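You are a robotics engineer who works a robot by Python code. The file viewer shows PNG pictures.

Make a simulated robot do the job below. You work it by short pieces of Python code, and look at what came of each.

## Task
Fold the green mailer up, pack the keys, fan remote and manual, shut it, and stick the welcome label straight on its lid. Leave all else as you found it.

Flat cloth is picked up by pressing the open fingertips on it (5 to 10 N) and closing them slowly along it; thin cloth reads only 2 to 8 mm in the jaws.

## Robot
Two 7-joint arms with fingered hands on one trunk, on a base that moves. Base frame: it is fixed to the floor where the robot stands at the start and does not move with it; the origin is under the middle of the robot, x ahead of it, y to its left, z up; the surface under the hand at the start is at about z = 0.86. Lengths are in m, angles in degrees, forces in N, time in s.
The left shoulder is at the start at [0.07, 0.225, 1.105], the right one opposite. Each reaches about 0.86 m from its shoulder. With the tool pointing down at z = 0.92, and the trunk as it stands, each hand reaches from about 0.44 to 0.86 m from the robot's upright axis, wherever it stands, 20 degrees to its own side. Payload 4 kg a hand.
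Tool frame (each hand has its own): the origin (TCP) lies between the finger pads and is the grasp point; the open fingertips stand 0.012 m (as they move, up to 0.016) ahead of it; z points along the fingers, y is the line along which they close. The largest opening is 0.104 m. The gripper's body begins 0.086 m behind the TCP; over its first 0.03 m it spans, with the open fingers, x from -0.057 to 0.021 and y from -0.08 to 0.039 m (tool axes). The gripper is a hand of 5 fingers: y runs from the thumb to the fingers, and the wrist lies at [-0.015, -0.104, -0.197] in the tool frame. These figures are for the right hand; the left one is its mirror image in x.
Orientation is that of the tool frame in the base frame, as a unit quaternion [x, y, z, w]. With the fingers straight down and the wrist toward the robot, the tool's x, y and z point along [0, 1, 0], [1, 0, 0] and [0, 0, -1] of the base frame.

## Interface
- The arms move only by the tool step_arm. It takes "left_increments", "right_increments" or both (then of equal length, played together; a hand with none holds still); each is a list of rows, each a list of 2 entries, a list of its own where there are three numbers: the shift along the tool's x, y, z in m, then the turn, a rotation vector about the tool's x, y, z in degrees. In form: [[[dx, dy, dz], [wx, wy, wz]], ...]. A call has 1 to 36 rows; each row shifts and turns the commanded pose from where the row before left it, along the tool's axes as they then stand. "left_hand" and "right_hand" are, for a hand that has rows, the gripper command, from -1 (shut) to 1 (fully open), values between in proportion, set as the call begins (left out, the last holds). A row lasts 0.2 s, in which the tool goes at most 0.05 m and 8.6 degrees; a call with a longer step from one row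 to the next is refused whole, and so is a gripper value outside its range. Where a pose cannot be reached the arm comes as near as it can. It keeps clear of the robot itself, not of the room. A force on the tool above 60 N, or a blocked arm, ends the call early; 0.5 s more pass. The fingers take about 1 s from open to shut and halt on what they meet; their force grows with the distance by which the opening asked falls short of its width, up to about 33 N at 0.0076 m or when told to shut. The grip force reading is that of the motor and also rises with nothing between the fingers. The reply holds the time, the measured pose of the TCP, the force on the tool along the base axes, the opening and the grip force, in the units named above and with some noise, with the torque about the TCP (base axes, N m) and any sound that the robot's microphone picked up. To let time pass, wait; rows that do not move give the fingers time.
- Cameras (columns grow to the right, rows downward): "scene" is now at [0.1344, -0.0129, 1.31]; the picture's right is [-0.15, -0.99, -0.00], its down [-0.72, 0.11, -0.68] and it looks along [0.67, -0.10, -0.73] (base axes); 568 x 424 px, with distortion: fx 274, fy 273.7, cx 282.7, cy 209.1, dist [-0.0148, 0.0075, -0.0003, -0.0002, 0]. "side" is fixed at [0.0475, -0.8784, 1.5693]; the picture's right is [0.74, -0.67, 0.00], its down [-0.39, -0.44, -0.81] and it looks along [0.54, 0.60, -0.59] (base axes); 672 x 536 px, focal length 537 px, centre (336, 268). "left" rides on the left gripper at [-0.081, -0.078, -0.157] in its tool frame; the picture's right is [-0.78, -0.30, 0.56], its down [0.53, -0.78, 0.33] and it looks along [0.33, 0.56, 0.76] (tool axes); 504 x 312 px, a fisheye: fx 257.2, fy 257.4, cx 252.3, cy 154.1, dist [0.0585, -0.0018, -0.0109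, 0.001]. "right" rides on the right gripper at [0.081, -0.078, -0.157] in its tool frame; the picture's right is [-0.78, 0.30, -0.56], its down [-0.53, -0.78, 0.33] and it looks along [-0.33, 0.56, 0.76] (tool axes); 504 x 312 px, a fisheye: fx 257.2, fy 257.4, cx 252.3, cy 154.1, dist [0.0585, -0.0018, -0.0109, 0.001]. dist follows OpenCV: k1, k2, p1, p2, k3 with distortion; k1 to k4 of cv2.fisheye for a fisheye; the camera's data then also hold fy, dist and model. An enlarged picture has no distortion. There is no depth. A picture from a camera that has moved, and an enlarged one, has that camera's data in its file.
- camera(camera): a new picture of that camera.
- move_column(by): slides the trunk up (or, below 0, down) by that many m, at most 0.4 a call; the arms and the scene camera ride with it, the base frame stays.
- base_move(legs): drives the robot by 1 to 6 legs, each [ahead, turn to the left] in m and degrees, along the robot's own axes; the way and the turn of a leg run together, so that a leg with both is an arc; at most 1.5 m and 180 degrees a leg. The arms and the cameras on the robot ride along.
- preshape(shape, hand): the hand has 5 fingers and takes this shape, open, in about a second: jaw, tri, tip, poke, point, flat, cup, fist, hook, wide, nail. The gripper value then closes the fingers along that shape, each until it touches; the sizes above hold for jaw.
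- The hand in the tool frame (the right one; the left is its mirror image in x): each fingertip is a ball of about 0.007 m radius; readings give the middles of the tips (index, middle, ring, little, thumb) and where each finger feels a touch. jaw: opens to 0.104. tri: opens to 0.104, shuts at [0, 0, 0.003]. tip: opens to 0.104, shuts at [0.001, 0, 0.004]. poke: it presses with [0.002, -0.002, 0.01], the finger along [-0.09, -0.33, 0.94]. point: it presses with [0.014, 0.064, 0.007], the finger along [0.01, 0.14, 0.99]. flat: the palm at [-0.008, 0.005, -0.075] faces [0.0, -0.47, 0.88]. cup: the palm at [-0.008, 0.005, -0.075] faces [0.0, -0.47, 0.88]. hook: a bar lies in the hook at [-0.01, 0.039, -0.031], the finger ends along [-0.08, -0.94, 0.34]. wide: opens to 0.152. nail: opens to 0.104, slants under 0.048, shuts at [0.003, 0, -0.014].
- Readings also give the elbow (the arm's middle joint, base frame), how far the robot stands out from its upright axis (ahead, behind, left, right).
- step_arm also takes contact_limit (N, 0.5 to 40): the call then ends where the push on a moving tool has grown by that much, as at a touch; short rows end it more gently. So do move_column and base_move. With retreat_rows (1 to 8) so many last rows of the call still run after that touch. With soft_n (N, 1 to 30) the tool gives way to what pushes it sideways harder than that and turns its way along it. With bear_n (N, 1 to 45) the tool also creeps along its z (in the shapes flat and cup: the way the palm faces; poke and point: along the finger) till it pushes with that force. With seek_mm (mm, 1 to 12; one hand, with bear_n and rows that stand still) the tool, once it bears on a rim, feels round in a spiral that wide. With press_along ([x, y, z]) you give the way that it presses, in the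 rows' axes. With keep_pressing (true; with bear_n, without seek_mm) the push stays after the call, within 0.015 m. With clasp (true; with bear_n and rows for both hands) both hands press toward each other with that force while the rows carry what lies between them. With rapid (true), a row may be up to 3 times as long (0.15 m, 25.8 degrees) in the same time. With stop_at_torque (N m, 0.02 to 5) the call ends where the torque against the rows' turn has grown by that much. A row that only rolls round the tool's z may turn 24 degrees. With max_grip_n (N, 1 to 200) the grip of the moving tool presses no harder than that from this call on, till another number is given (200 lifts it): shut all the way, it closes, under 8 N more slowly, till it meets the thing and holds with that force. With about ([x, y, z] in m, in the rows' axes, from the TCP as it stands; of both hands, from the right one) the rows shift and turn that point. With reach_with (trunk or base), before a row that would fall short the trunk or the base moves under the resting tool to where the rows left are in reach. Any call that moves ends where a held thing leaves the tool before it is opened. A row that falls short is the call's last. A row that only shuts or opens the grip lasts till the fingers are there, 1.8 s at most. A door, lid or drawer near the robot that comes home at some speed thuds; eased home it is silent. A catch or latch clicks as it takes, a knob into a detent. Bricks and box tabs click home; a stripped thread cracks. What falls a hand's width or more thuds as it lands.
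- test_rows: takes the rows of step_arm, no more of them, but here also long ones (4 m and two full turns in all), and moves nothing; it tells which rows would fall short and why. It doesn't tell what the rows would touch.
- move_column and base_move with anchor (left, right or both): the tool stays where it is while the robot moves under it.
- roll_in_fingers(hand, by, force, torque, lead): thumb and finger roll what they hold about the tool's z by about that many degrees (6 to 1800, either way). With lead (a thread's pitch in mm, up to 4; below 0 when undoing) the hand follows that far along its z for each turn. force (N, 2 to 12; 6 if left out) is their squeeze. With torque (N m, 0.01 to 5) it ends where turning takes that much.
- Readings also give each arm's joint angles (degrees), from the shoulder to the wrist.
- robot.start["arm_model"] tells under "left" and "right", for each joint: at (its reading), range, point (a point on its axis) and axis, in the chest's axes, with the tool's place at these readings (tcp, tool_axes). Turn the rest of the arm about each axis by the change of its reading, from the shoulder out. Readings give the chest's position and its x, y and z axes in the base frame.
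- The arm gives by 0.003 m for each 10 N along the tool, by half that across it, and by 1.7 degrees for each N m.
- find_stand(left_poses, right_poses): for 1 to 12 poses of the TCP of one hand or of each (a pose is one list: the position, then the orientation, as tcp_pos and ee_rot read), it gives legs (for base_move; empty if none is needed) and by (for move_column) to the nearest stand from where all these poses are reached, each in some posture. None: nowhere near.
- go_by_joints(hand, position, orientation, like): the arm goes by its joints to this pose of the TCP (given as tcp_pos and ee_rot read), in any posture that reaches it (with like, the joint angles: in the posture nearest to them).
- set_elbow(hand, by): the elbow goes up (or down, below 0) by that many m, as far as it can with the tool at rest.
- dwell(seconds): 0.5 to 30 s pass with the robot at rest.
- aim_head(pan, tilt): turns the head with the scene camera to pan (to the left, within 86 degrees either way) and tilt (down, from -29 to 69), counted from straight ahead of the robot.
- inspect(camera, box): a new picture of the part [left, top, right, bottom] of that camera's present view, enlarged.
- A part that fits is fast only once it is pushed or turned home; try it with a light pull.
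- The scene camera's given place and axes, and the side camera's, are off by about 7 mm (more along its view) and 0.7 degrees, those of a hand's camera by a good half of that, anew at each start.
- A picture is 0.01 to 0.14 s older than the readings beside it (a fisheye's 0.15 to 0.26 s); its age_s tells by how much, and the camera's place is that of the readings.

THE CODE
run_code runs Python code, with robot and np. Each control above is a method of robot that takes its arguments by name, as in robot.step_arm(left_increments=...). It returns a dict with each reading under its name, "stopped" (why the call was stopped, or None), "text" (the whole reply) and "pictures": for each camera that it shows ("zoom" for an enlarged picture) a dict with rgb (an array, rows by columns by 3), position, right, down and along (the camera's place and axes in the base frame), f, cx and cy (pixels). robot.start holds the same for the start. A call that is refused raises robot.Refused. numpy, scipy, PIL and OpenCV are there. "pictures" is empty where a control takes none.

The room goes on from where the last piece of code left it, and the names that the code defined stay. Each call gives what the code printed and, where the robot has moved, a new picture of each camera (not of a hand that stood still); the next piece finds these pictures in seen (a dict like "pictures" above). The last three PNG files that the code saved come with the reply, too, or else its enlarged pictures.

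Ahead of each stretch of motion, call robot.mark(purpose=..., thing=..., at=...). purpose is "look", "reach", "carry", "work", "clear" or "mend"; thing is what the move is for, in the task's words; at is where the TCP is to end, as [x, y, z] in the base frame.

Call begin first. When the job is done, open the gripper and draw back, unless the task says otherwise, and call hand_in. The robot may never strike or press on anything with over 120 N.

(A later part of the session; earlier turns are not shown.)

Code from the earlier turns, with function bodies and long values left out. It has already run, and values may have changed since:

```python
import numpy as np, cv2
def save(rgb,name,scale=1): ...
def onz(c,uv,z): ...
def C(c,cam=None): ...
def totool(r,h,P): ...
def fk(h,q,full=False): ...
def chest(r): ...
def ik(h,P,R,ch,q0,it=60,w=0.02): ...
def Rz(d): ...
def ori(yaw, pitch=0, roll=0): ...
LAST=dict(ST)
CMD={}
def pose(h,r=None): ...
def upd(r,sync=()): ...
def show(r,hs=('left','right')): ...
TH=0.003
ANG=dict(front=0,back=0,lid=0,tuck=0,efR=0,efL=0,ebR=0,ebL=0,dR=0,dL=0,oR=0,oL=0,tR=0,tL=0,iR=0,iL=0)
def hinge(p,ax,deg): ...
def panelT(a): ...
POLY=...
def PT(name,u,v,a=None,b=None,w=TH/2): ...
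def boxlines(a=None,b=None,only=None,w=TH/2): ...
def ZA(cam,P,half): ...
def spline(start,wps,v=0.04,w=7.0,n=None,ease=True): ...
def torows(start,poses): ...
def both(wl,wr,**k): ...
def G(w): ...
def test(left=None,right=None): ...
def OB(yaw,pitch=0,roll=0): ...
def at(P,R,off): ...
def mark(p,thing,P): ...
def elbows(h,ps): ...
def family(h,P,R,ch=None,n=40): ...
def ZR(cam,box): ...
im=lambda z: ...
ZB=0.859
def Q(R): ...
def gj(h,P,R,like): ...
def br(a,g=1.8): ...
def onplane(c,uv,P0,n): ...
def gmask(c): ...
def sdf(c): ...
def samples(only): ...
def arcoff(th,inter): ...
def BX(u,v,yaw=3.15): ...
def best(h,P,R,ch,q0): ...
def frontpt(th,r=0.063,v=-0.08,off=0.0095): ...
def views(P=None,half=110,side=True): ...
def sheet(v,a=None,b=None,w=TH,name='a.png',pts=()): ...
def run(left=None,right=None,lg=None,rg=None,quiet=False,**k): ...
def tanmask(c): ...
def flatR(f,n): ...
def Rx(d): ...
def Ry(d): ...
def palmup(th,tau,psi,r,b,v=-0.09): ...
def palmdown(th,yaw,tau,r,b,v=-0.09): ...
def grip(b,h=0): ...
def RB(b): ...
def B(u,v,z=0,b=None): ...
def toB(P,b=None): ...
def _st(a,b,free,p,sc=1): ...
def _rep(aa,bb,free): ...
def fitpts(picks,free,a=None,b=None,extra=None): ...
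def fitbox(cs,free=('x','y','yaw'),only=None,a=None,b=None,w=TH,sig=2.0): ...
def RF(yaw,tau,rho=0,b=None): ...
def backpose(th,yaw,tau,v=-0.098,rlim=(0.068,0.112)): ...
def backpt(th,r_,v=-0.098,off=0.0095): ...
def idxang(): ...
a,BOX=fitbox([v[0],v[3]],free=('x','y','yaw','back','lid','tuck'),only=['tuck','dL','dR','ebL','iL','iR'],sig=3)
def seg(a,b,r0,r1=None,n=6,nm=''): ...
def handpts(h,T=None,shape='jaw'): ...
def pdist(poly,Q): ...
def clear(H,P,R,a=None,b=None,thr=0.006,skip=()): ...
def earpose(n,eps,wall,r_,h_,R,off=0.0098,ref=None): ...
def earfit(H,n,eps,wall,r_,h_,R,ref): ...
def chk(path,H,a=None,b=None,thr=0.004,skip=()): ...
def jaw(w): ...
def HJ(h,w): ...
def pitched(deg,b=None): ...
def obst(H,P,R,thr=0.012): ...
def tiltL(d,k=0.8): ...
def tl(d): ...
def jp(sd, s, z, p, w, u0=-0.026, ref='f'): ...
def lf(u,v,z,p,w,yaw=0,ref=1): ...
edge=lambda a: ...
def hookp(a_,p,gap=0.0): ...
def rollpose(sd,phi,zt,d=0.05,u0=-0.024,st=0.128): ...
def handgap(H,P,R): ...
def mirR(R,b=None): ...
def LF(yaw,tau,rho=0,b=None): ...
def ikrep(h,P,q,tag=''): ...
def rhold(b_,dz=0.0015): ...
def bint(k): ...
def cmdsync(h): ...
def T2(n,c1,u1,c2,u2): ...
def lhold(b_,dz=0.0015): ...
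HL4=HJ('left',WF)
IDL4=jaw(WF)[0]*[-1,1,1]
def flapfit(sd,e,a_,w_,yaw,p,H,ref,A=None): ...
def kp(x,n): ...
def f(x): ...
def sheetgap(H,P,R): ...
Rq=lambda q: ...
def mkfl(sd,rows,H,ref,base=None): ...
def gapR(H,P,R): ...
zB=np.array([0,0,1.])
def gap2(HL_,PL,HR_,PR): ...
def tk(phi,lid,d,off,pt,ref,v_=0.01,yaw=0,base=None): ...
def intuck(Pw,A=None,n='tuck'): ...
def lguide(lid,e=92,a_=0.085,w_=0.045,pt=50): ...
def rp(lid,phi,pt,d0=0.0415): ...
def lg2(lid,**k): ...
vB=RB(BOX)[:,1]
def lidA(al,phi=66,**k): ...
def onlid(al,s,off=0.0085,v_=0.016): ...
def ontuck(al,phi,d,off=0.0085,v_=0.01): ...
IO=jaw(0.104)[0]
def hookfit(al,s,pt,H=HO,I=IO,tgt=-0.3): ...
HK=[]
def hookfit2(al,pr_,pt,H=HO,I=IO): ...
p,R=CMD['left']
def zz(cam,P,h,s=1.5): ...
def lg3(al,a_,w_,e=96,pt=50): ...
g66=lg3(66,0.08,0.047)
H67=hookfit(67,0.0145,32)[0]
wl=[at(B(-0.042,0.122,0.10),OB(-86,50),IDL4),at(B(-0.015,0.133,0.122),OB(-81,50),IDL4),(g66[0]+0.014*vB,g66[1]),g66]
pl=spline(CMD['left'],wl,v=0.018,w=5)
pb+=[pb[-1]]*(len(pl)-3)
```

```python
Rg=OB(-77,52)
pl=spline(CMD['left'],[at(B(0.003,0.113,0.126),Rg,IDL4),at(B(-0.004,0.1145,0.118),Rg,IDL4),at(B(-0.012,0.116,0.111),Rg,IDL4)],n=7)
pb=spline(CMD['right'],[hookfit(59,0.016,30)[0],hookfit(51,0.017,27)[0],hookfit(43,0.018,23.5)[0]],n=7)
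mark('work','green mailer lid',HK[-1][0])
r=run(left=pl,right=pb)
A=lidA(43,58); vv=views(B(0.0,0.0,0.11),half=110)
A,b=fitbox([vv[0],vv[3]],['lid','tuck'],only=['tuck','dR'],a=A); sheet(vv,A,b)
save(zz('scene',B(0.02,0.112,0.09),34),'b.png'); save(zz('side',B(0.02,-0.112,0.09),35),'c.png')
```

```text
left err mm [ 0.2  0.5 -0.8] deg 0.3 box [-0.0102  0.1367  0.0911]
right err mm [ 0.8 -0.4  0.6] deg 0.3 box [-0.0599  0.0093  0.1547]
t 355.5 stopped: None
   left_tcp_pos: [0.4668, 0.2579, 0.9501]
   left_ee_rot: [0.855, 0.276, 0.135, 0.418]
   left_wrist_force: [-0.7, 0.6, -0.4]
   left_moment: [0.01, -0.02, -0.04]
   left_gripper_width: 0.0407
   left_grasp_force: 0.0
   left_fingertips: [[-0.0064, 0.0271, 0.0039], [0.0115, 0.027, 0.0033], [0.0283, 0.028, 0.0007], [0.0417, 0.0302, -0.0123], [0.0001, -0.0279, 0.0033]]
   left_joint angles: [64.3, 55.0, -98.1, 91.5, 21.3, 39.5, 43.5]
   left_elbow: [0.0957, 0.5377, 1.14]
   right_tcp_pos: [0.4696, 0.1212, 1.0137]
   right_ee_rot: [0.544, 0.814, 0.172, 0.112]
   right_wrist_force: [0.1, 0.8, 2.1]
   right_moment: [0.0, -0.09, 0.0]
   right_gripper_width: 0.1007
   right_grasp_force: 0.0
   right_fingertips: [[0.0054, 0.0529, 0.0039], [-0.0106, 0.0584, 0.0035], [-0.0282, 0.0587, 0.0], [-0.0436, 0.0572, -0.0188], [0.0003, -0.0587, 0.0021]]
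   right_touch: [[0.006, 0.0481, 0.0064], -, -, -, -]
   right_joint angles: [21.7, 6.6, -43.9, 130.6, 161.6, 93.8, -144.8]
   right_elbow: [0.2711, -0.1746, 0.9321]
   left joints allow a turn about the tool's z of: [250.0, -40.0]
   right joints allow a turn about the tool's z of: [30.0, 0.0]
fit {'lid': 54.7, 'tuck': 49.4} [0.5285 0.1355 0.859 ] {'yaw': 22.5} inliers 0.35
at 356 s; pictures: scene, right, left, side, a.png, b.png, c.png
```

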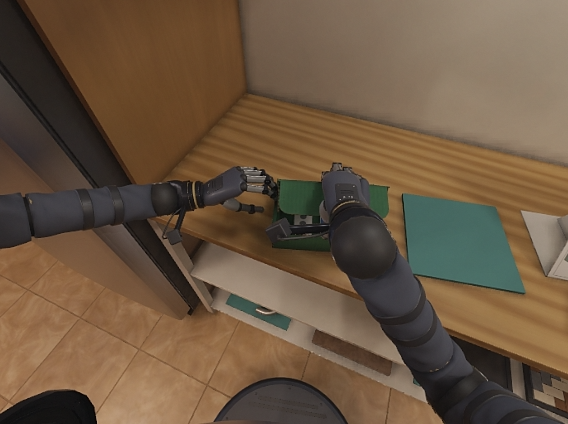

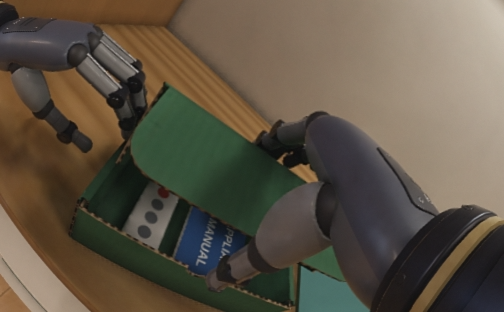

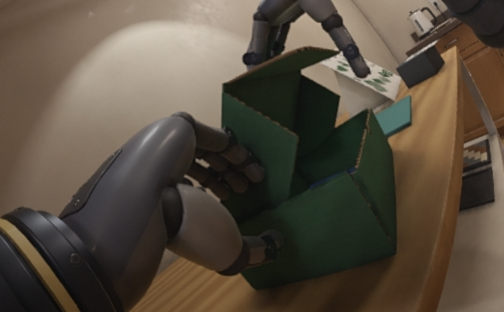

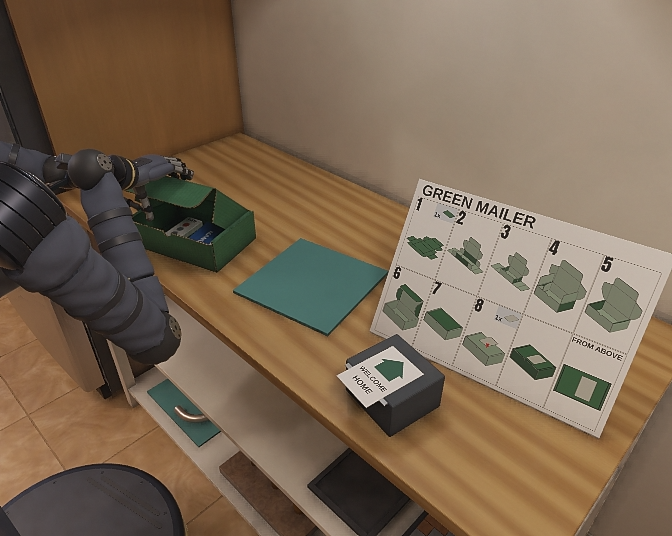

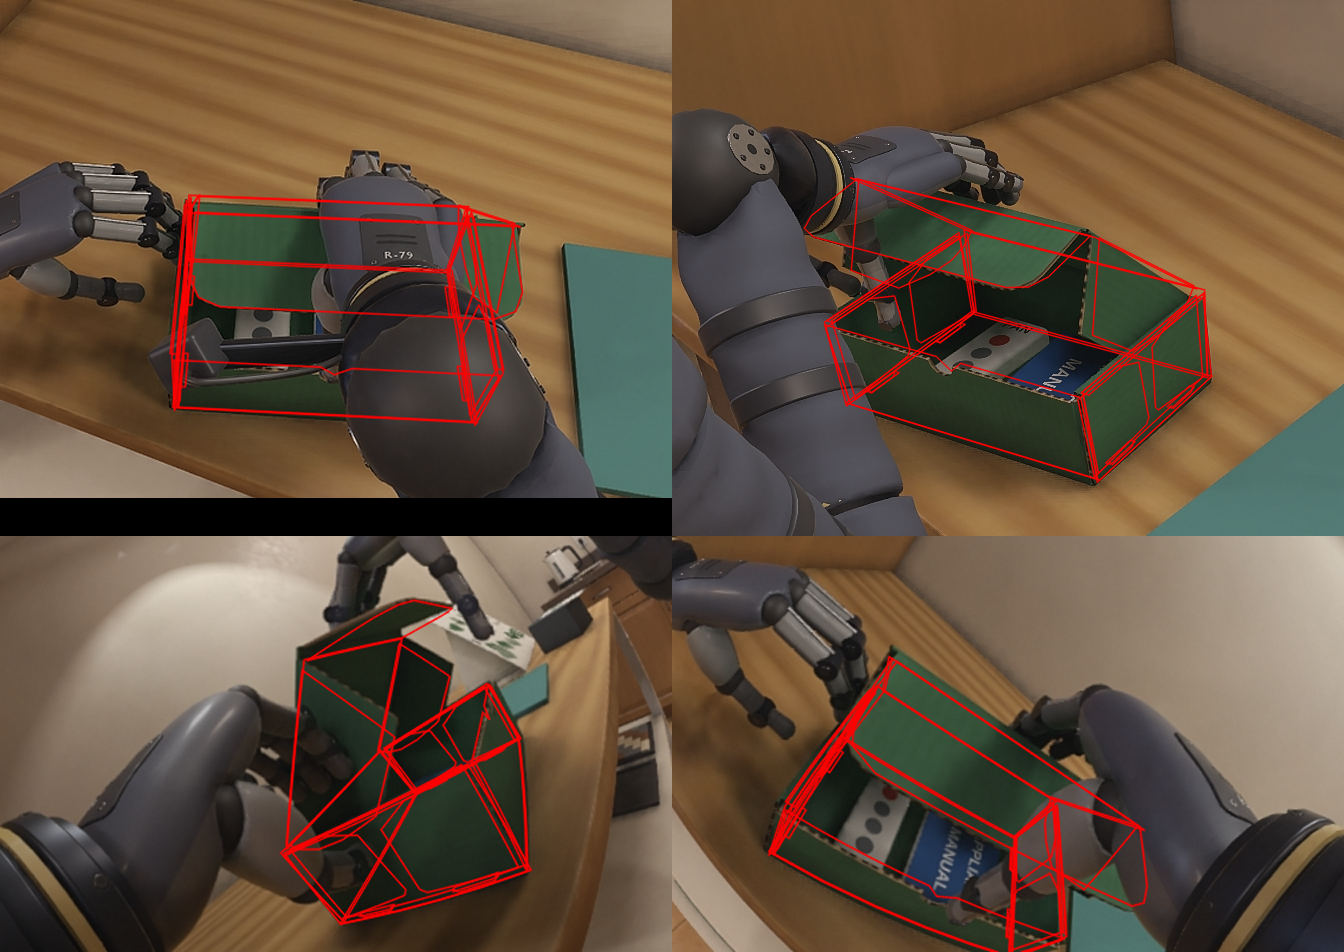

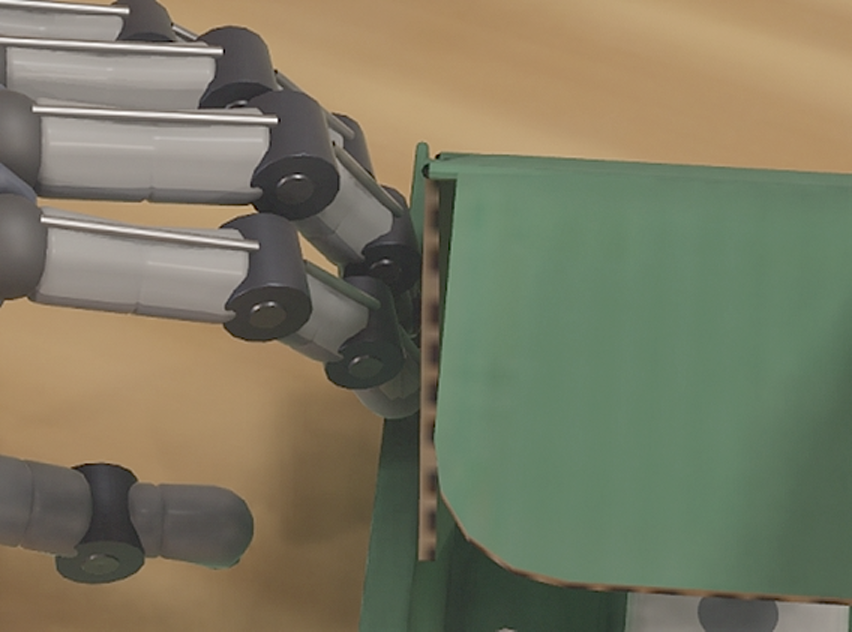

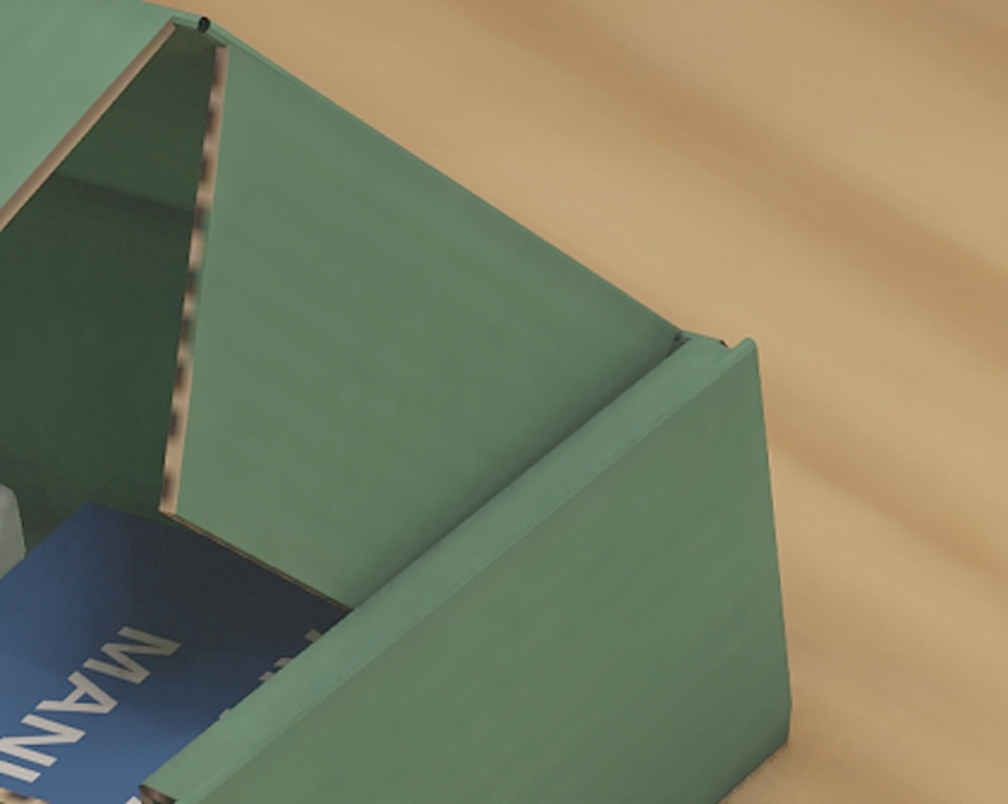

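```python
vv=views(B(0.0,0.0,0.11),half=110)
A=lidA(42,50)
A,b=fitbox([vv[0],vv[3],vv[1],vv[2]],['x','y','yaw','lid','tuck'],only=['tuck','dR','dL','front'],a=A); sheet(vv,A,b)
p,R=pose('right'); I=p+R@np.array(LAST['right_fingertips'][0])
Ti=np.linalg.inv(panelT(A)['lid']); q=Ti[:3,:3]@toB(I,b)+Ti[:3,3]; print('idx on lid s,off',0.303-q[0],q[2]-TH/2)
for pt in (12,8,4,0):
  for yaw,roll in ((0,0),(10,0),(20,0),(0,-10),(0,10)):
    P=at(onlid(29,0.018),OB(yaw,pt,roll),IO)
    t=robot.test_rows(right_increments=torows(CMD['right'],spline(CMD['right'],[P],n=6)))['text'].split('\n')[0]
    print(pt,yaw,roll,t[:120])
```

```text
fit {'lid': 51.4, 'tuck': 59.6} [0.5205 0.1328 0.859 ] {'yaw': 21.43} inliers 0.45
idx on lid s,off 0.022035276482319732 -0.006938350550148629
12 0 0 every row is in reach
12 10 0 right hand would fall short: row 4, 5 (row 4: the arm would meet the robot's body; short by 0.003 m and 2.0 degrees; ano
12 20 0 right hand would fall short: row 3, 4, 5 (row 3: the arm would meet the robot's body; short by 0.005 m and 3.0 degrees; 
12 0 -10 every row is in reach
12 0 10 right hand would fall short: row 5 (row 5: the arm would meet the robot's body; short by 0.004 m and 2.0 degrees; anothe
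8 0 0 every row is in reach
8 10 0 right hand would fall short: row 4, 5 (row 4: the arm would meet the robot's body; short by 0.005 m and 3.0 degrees; ano
8 20 0 right hand would fall short: row 3, 4, 5 (row 3: the arm would meet the robot's body; short by 0.005 m and 4.0 degrees; 
8 0 -10 every row is in reach
8 0 10 right hand would fall short: row 5 (row 5: the arm would meet the robot's body; short by 0.006 m and 4.0 degrees; anothe
4 0 0 every row is in reach
4 10 0 right hand would fall short: row 4, 5 (row 4: the arm would meet the robot's body; short by 0.006 m and 5.0 degrees; ano
4 20 0 right hand would fall short: row 3, 4, 5 (row 3: the arm would meet the robot's body; short by 0.005 m and 5.0 degrees; 
4 0 -10 every row is in reach
4 0 10 right hand would fall short: row 4, 5 (row 4: the arm would meet the robot's body; short by 0.006 m and 5.0 degrees; ano
0 0 0 right hand would fall short: row 5 (row 5: the arm would meet the robot's body; short by 0.006 m and 5.0 degrees; anothe
0 10 0 right hand would fall short: row 4, 5 (row 4: the arm would meet the robot's body; short by 0.006 m and 6.0 degrees; ano
0 20 0 right hand would fall short: row 3, 4, 5 (row 3: joint 5 at its end (1 is at the shoulder); short by 0.005 m and 6.0 deg
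0 0 -10 right hand would fall short: row 5 (row 5: the arm would meet the robot's body; short by 0.004 m and 3.0 degrees; anothe
0 0 10 right hand would fall short: row 4, 5 (row 4: the arm would meet the robot's body; short by 0.006 m and 5.0 degrees; ano
at 356 s; pictures: scene, side, a.png
```

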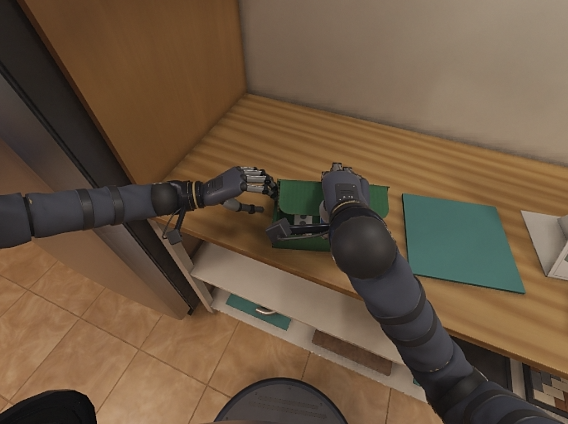

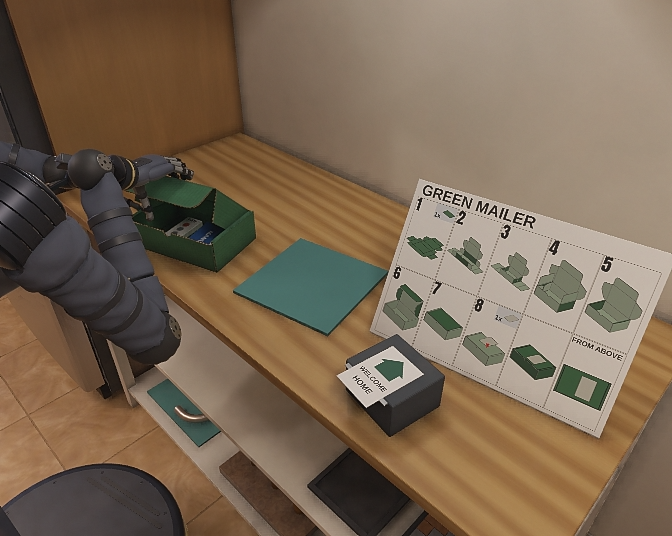

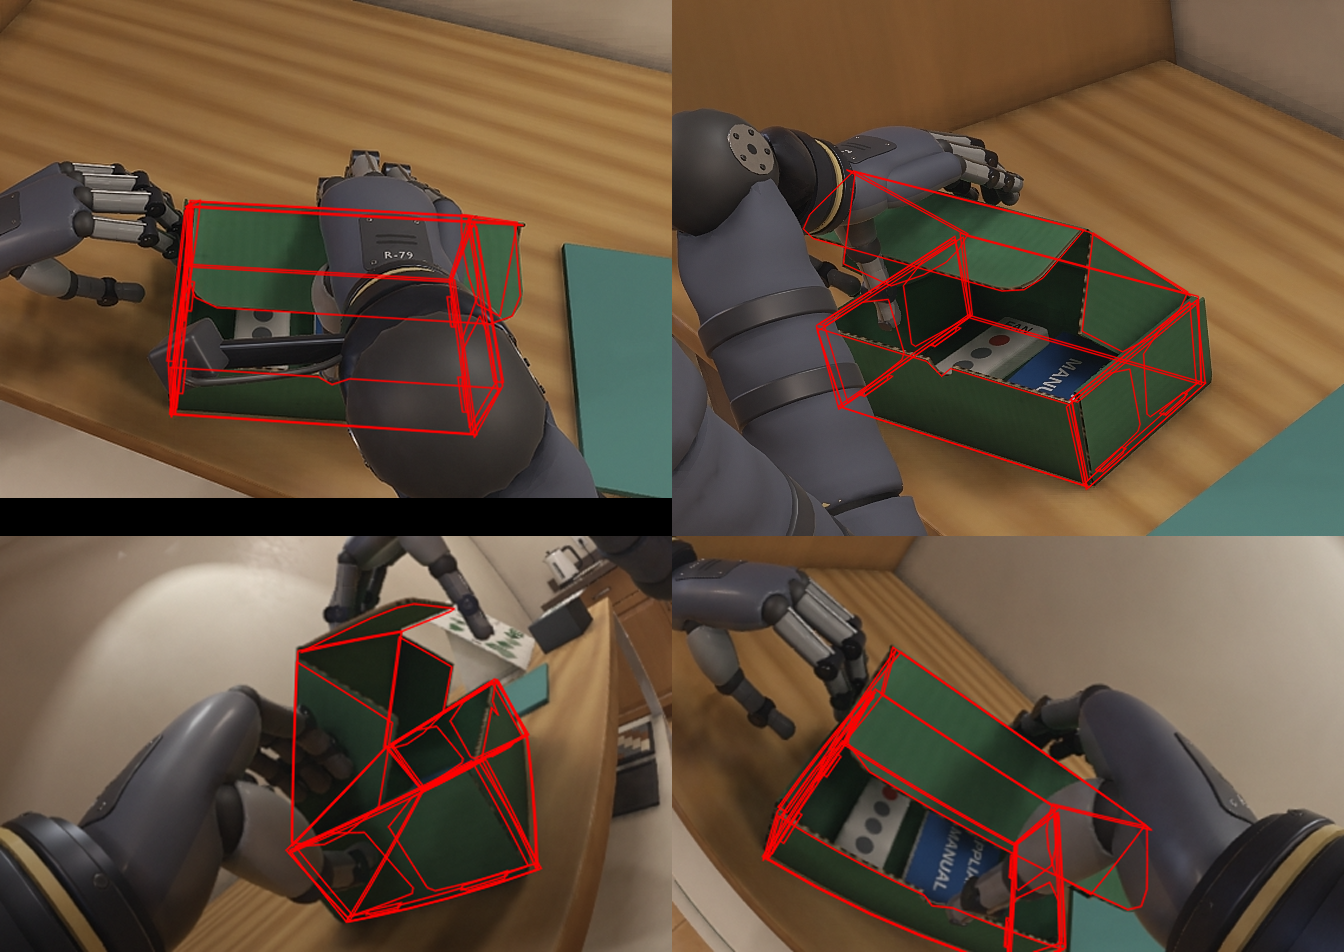

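```python
zs_=vv[3]
cs=[onz(zs_,uv,ZB) for uv in ((422,486),(540,383))]
print([np.round(toB(c_,b),4) for c_ in cs])
b['c']=b['c']+RB(b)@np.array([0.0035,-0.001,0]); A['back']=87; A['lid']=48.4
A,b=fitbox([vv[0],vv[3],vv[1],vv[2]],['lid','tuck','back'],only=['tuck','dR','dL'],a=A,b=b)
A,b=fitbox([vv[0],vv[3],vv[1],vv[2]],['front'],only=['front'],a=A,b=b)
BOX.update(b); ANG.update(A); uB=RB(BOX)[:,0]; vB=RB(BOX)[:,1]
sheet(vv,A,b)
print('alpha',90-(ANG['lid']-(90-ANG['back'])))
Ti=np.linalg.inv(panelT(A)['lid']); q=Ti[:3,:3]@toB(I)+Ti[:3,3]; print('idx on lid s,off',0.303-q[0],q[2]-TH/2)
pL,RL=pose('left'); print('left idx',np.round(toB(pL+RL@IDL4),4))
```

```text
[array([-0.0709, -0.1186,  0.    ]), array([ 0.0823, -0.1207,  0.    ])]
fit {'lid': 46.5, 'tuck': 61.9, 'back': 88.2} [0.5241 0.1332 0.859 ] {'yaw': 21.43} inliers 0.4
fit {'front': 84.2} [0.5241 0.1332 0.859 ] {'yaw': 21.43} inliers 0.63
alpha 45.34308034601408
idx on lid s,off 0.023700954768474503 -0.0065403493173552246
left idx [-0.0088  0.1167  0.1102]
at 356 s; pictures: a.png
```

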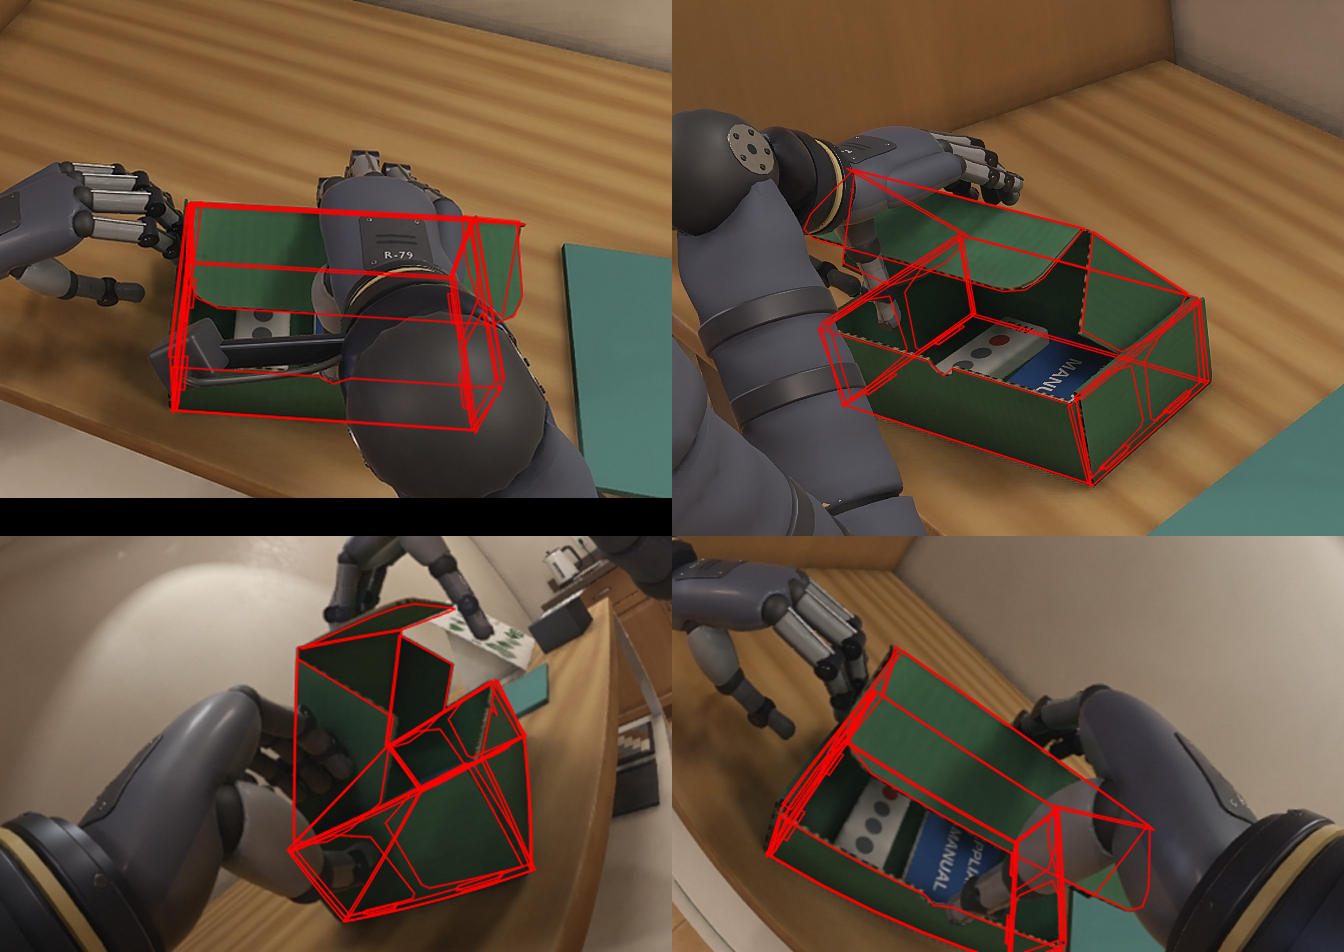

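```python
Rl=OB(-86,57); Lw=at(B(-0.024,0.1195,0.0785+0.007+0.003),Rl,IDL4)
pl=spline(CMD['left'],[Lw],n=3)
r=run(left=pl,quiet=True); print(LAST['left_wrist_force'])
p,R=CMD['left']
r=run(left=[(p-0.005*zB,R)]*3,bear_n=13,keep_pressing=True,press_along=[float(x) for x in R.T@np.array([0,0,-1.])])
if LAST['left_wrist_force'][2]>8:
    I2=np.array([0.0054,0.0535,0.0039])
    pb=spline(CMD['right'],[at(onlid(36,0.022,0.008),OB(0,17),I2),at(onlid(29,0.020,0.008),OB(0,11),I2)],v=0.01,w=3.5)
    t=robot.test_rows(right_increments=torows(CMD['right'],pb))['text']; print(t[:100])
    if t.startswith('every row'):
        r=run(right=pb); print(LAST['left_wrist_force'])
        A=lidA(29,60); vv=views(B(-0.03,0.0,0.10),half=100)
        A,b=fitbox([vv[0],vv[3],vv[1],vv[2]],['lid','tuck'],only=['tuck','dR'],a=A); sheet(vv,A,b)
        p,R=pose('right'); print('thumb',np.round(intuck(p+R@np.array(LAST['right_fingertips'][4]),A),4))
```

```text
[-0.1, 0.1, -0.1]
left err mm [ 0.5  1.  -3. ] deg 1.0 box [-0.0184  0.1383  0.0598]
t 357.7 stopped: None
   left_tcp_pos: [0.4564, 0.2552, 0.9188]
   left_ee_rot: [0.854, 0.193, 0.112, 0.47]
   left_wrist_force: [-1.7, 2.2, 11.9]
   left_mean force: [-1.76, 2.83, 9.57]
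   left_still pressing with: 13
   left_moment: [-0.29, -0.17, 0.0]
   left_gripper_width: 0.0439
   left_grasp_force: 0.0
   left_fingertips: [[-0.0056, 0.0294, 0.0032], [0.0103, 0.0313, 0.004], [0.0283, 0.028, 0.0007], [0.0417, 0.0302, -0.0123], [0.0001, -0.0279, 0.0033]]
   left_touch: [[-0.0062, 0.0274, 0.0082], [0.0129, 0.0284, 0.0112], -, -, -]
   left_joint angles: [60.7, 47.5, -99.5, 76.0, 17.6, 59.4, 44.5]
   left_elbow: [0.1235, 0.517, 1.1156]
   left joints allow a turn about the tool's z of: [250.0, -60.0]
every row is in reach
right fingertips at the last pose, as now bent (base frame): [[0.487, 0.136, 1
right err mm [-2.4  0.7 -0.9] deg 0.3 box [-0.0861  0.0122  0.1407]
t 359.4 stopped: None
   right_tcp_pos: [0.4395, 0.113, 0.9997]
   right_ee_rot: [0.562, 0.821, 0.081, 0.055]
   right_wrist_force: [1.6, 0.8, 0.8]
   right_moment: [0.06, -0.06, 0.02]
   right_gripper_width: 0.1014
   right_grasp_force: 0.1
   right_fingertips: [[0.006, 0.0513, 0.0052], [-0.0106, 0.0584, 0.0035], [-0.0282, 0.0587, 0.0], [-0.0436, 0.0572, -0.0188], [0.0003, -0.0587, 0.0021]]
   right_touch: [[0.0059, 0.0479, 0.0081], -, -, -, -]
   right_joint angles: [21.1, -0.7, -39.9, 130.3, 163.9, 106.9, -151.2]
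   right_elbow: [0.2561, -0.134, 0.9274]
   right joints allow a turn about the tool's z of: [20.0, 0.0]
[1.1, 0.1, 15.6]
fit {'lid': 62.6, 'tuck': 61.7} [0.5241 0.1332 0.859 ] {'yaw': 21.43} inliers 0.24
thumb [ 0.0897  0.0127 -0.0289]
at 359 s; pictures: scene, right, left, side, a.png
```

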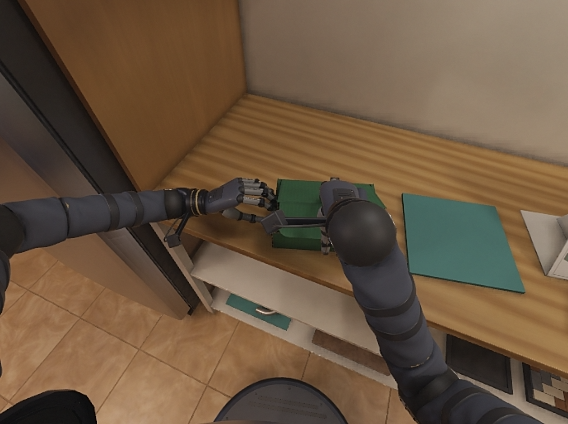

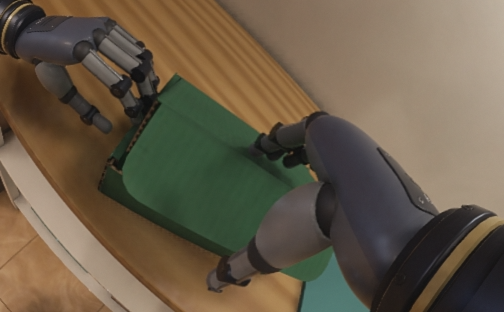

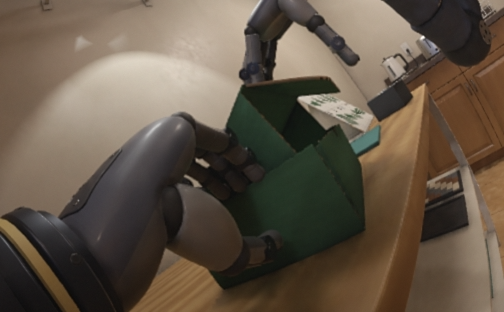

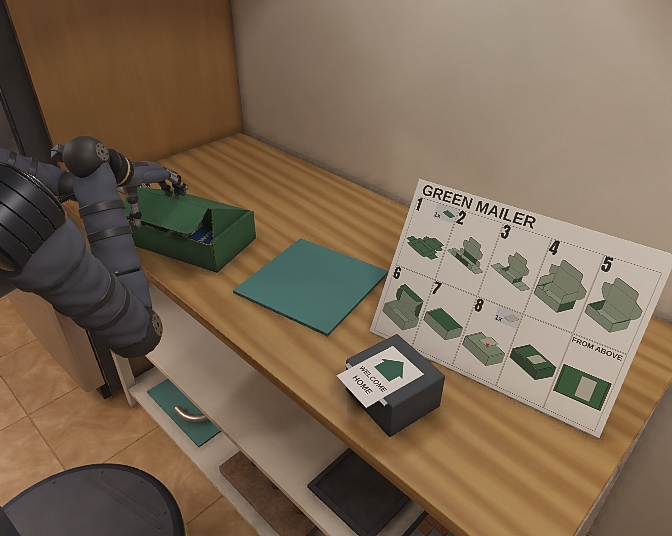

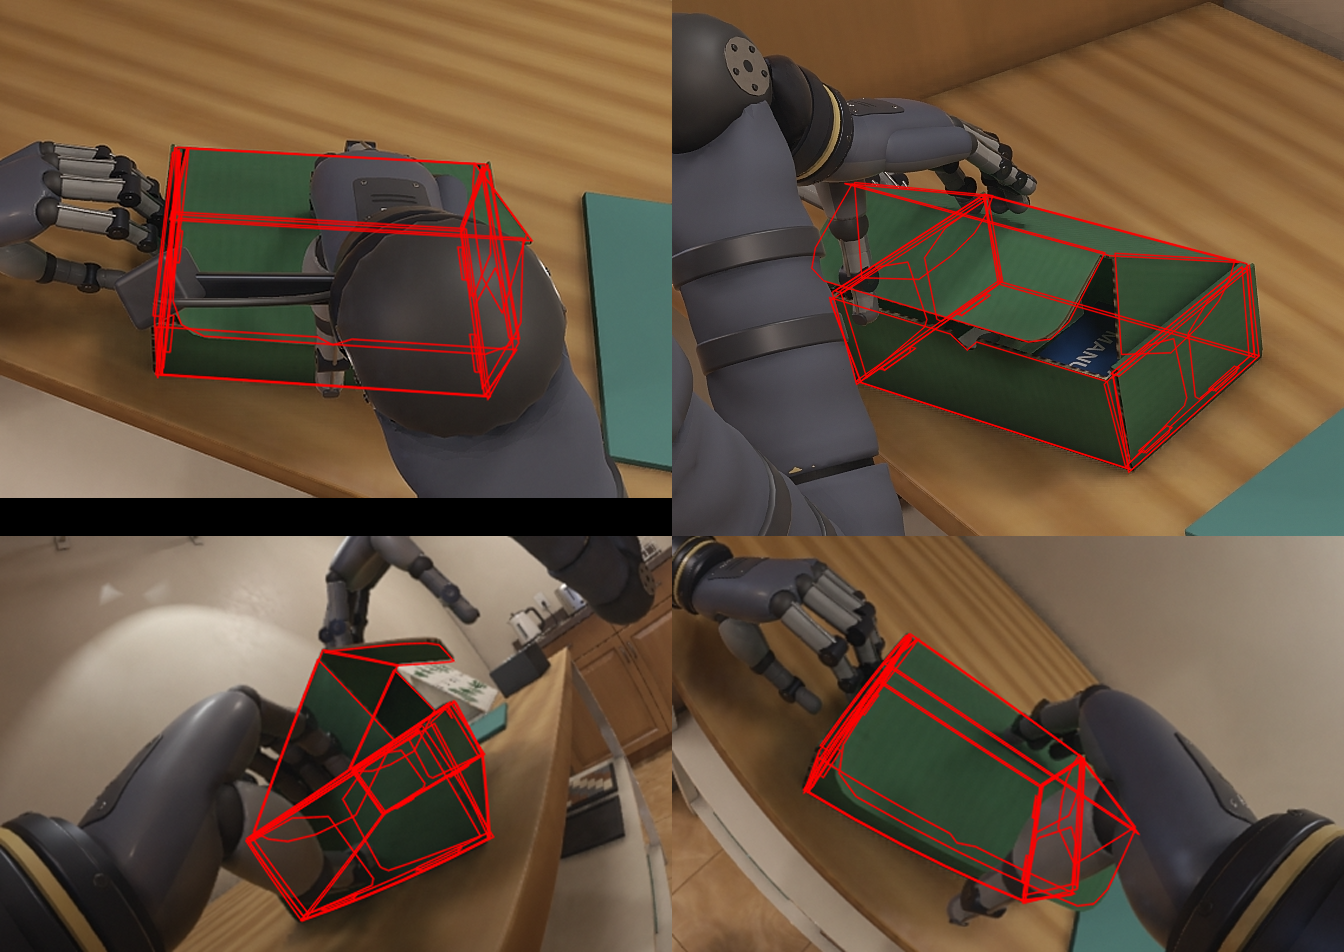

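```python
ANG.update(A)
def vg(al,phi,s,d,sq=0.0):
    Pi=toB(onlid(al,s,0.008,v_=0.0)); Pt=toB(ontuck(al,phi,d,0.0085,v_=0.0)); dv=Pi-Pt; D=np.hypot(dv[0],dv[2]); w=D-0.015
    T=jaw(w); dt=T[0]-T[4]; pt=np.degrees(np.arctan2(dv[2],dv[0]))+np.degrees(np.arctan2(dt[2],dt[1]))
    R=OB(0,pt); P=B(Pi[0],0.017,Pi[2])-R@T[0]
    return (P,R),w-sq,pt
for ph_,s,d in ((63,0.02,0.054),(75,0.019,0.054),(88,0.018,0.054),(100,0.017,0.053),(110,0.016,0.053)):
    P,w,pt=vg(29.5,ph_,s,d); A_=lidA(29.5,ph_)
    print(ph_,np.round(toB(P[0]),3),round(w,4),round(pt,1),clear(HJ('right',w),*P,A_,thr=0.012),'tip',np.round(toB(PT('tuck',0.373,0.05,A_,w=0))[[0,2]],4))
print('front top inner',np.round(toB(PT('front',POLY['front'][1][0],0.05,w=TH)),4),POLY['front'])
P1,w1,_=vg(29.5,66,0.02,0.054)
r=run(right=spline(CMD['right'],[P1],n=3),rg=G(w1),max_grip_n=9)
A=lidA(29,65); vv=views(B(-0.03,0.0,0.10),half=100)
A,b=fitbox([vv[0],vv[3],vv[1],vv[2]],['lid','tuck'],only=['tuck','dR'],a=A); sheet(vv,A,b)
p,R=pose('right'); print('thumb',np.round(intuck(p+R@np.array(LAST['right_fingertips'][4]),A),4),'idx',np.round(intuck(p+R@np.array(LAST['right_fingertips'][0]),A,'lid'),4))
```

```text
63 [-0.066  0.011  0.142] 0.0588 16.4 {'lid': ('mid', -1.9), 'tuck': ('th', -1.0)} tip [-0.1109  0.1144]
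75 [-0.064  0.011  0.137] 0.0561 25.9 {'lid': ('mid', -1.8), 'tuck': ('th', -1.0)} tip [-0.1018  0.1029]
88 [-0.061  0.011  0.133] 0.0529 36.6 {'lid': ('mid', -1.7), 'tuck': ('th', -1.0)} tip [-0.0895  0.0929]
100 [-0.057  0.011  0.13 ] 0.0488 46.7 {'lid': ('mid', -1.6), 'tuck': ('th', -1.0)} tip [-0.0764  0.0863]
110 [-0.054  0.011  0.128] 0.046 55.9 {'lid': ('mid', -1.5), 'tuck': ('th', -1.0)} tip [-0.0647  0.083 ]
front top inner [-0.0825  0.05    0.0758] [(-0.0765, -0.1155), (-0.151, -0.1155), (-0.151, -0.011), (-0.141, 0), (-0.151, 0.011), (-0.151, 0.1155), (-0.0765, 0.1155)]
right err mm [-0.1  1.1  0.1] deg 0.2 box [-0.0653  0.012   0.1408]
t 361.1 stopped: None
   right_tcp_pos: [0.4589, 0.1205, 0.9998]
   right_ee_rot: [0.556, 0.815, 0.135, 0.091]
   right_wrist_force: [-1.1, -1.0, 2.1]
   right_moment: [-0.01, -0.04, 0.02]
   right_gripper_width: 0.078
   right_grasp_force: 5.2
   right_fingertips: [[0.0057, 0.0469, 0.0047], [-0.0114, 0.0451, 0.0041], [-0.0276, 0.0427, 0.0004], [-0.0432, 0.0443, -0.0127], [-0.0002, -0.039, 0.0038]]
   right_touch: [-, [-0.0116, 0.04, 0.0089], -, -, [0.0003, -0.0371, 0.0101]]
   right_joint angles: [19.5, 2.5, -41.8, 129.4, 160.8, 97.2, -148.4]
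   right_elbow: [0.2545, -0.1533, 0.9247]
   right joints allow a turn about the tool's z of: [20.0, -10.0]
fit {'lid': 59.5, 'tuck': 72.7} [0.5241 0.1332 0.859 ] {'yaw': 21.43} inliers 0.32
thumb [ 0.0621  0.0119 -0.009 ] idx [-0.0277  0.0177 -0.0096]
at 361 s; pictures: scene, right, side, a.png
```

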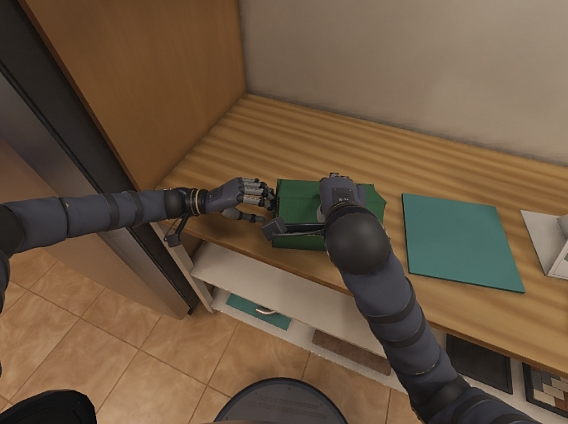

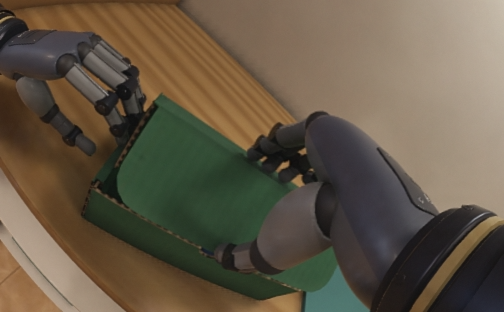

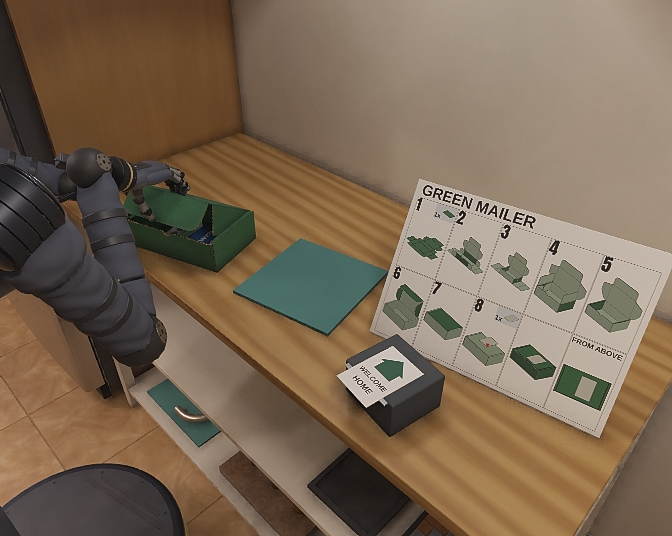

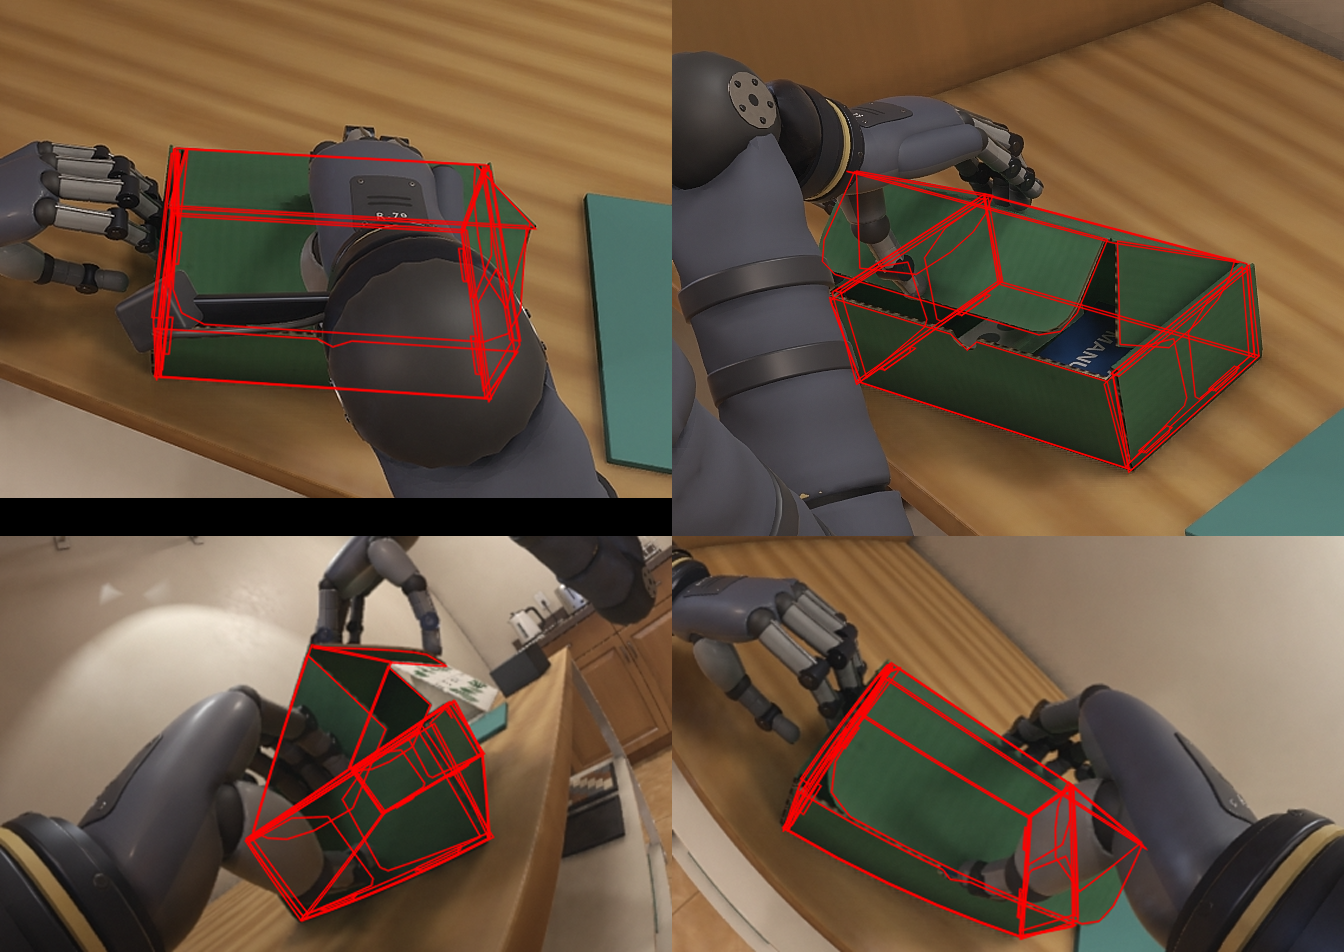

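```python
def vstate(A0,show_=True):
    vv=views(B(-0.04,0.0,0.10),half=90)
    A,b=fitbox([vv[0],vv[3],vv[1],vv[2]],['lid','tuck'],only=['tuck','dR'],a=A0); sheet(vv,A,b)
    p,R=pose('right'); T=LAST['right_fingertips']
    print('alpha',round(90-(A['lid']-(90-A['back'])),1),'thumb',np.round(intuck(p+R@np.array(T[4]),A),4),'mid',np.round(intuck(p+R@np.array(T[1]),A,'lid'),4),'tip',np.round(toB(PT('tuck',0.373,0.05,A,w=0))[[0,2]],4),'thumb box',np.round(toB(p+R@np.array(T[4])),4))
    return A
Pa,wa,_=vg(31,80,0.027,0.060); Pb,wb,ptb=vg(31,92,0.026,0.059); Pc,wc,ptc=vg(30.5,106,0.025,0.058); print(wa,wb,wc,ptb,ptc)
r=run(right=spline(CMD['right'],[Pa,Pb],n=4,ease=False),rg=G(wb-0.002),quiet=True); print(LAST['right_gripper_width'],LAST['right_grasp_force'],LAST['right_wrist_force'],r['stopped'])
if not r['stopped']:
    r=run(right=spline(CMD['right'],[Pc],n=3,ease=False),rg=G(wc-0.003))
A=vstate(lidA(30,104))
```

```text
0.06501060020398838 0.059673156903379626 0.05329330437990515 34.02205223144649 45.76568654074842
0.0671 5.1 [-1.0, -0.3, 1.7] None
right err mm [ 0.5 -1.8 -2.1] deg 0.3 box [-0.0509  0.0092  0.1245]
t 363.6 stopped: None
   right_tcp_pos: [0.4734, 0.1231, 0.9835]
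   right_ee_rot: [0.519, 0.761, 0.32, 0.221]
   right_wrist_force: [-0.2, -0.1, 1.4]
   right_moment: [-0.04, 0.08, -0.01]
   right_gripper_width: 0.0509
   right_grasp_force: 5.5
   right_fingertips: [[0.0065, 0.035, 0.004], [-0.0112, 0.0347, 0.0044], [-0.0268, 0.0375, 0.0001], [-0.0419, 0.0334, -0.0122], [-0.0001, -0.0278, 0.0034]]
   right_touch: [[0.0062, 0.0297, 0.005], [-0.0115, 0.0303, 0.0054], -, -, [-0.001, -0.0269, 0.0094]]
   right_joint angles: [10.5, 16.0, -53.2, 126.3, 133.0, 67.2, -125.1]
   right_elbow: [0.2238, -0.2444, 0.9158]
   right joints allow a turn about the tool's z of: [40.0, -40.0]
fit {'lid': 61.8, 'tuck': 104.0} [0.5241 0.1332 0.859 ] {'yaw': 21.43} inliers 0.23
alpha 30.0 thumb [ 0.0534  0.009  -0.0022] mid [-0.0271 -0.002  -0.008 ] tip [-0.0717  0.0861] thumb box [-0.0678  0.009   0.1022]
at 364 s; pictures: scene, right, side, a.png
```

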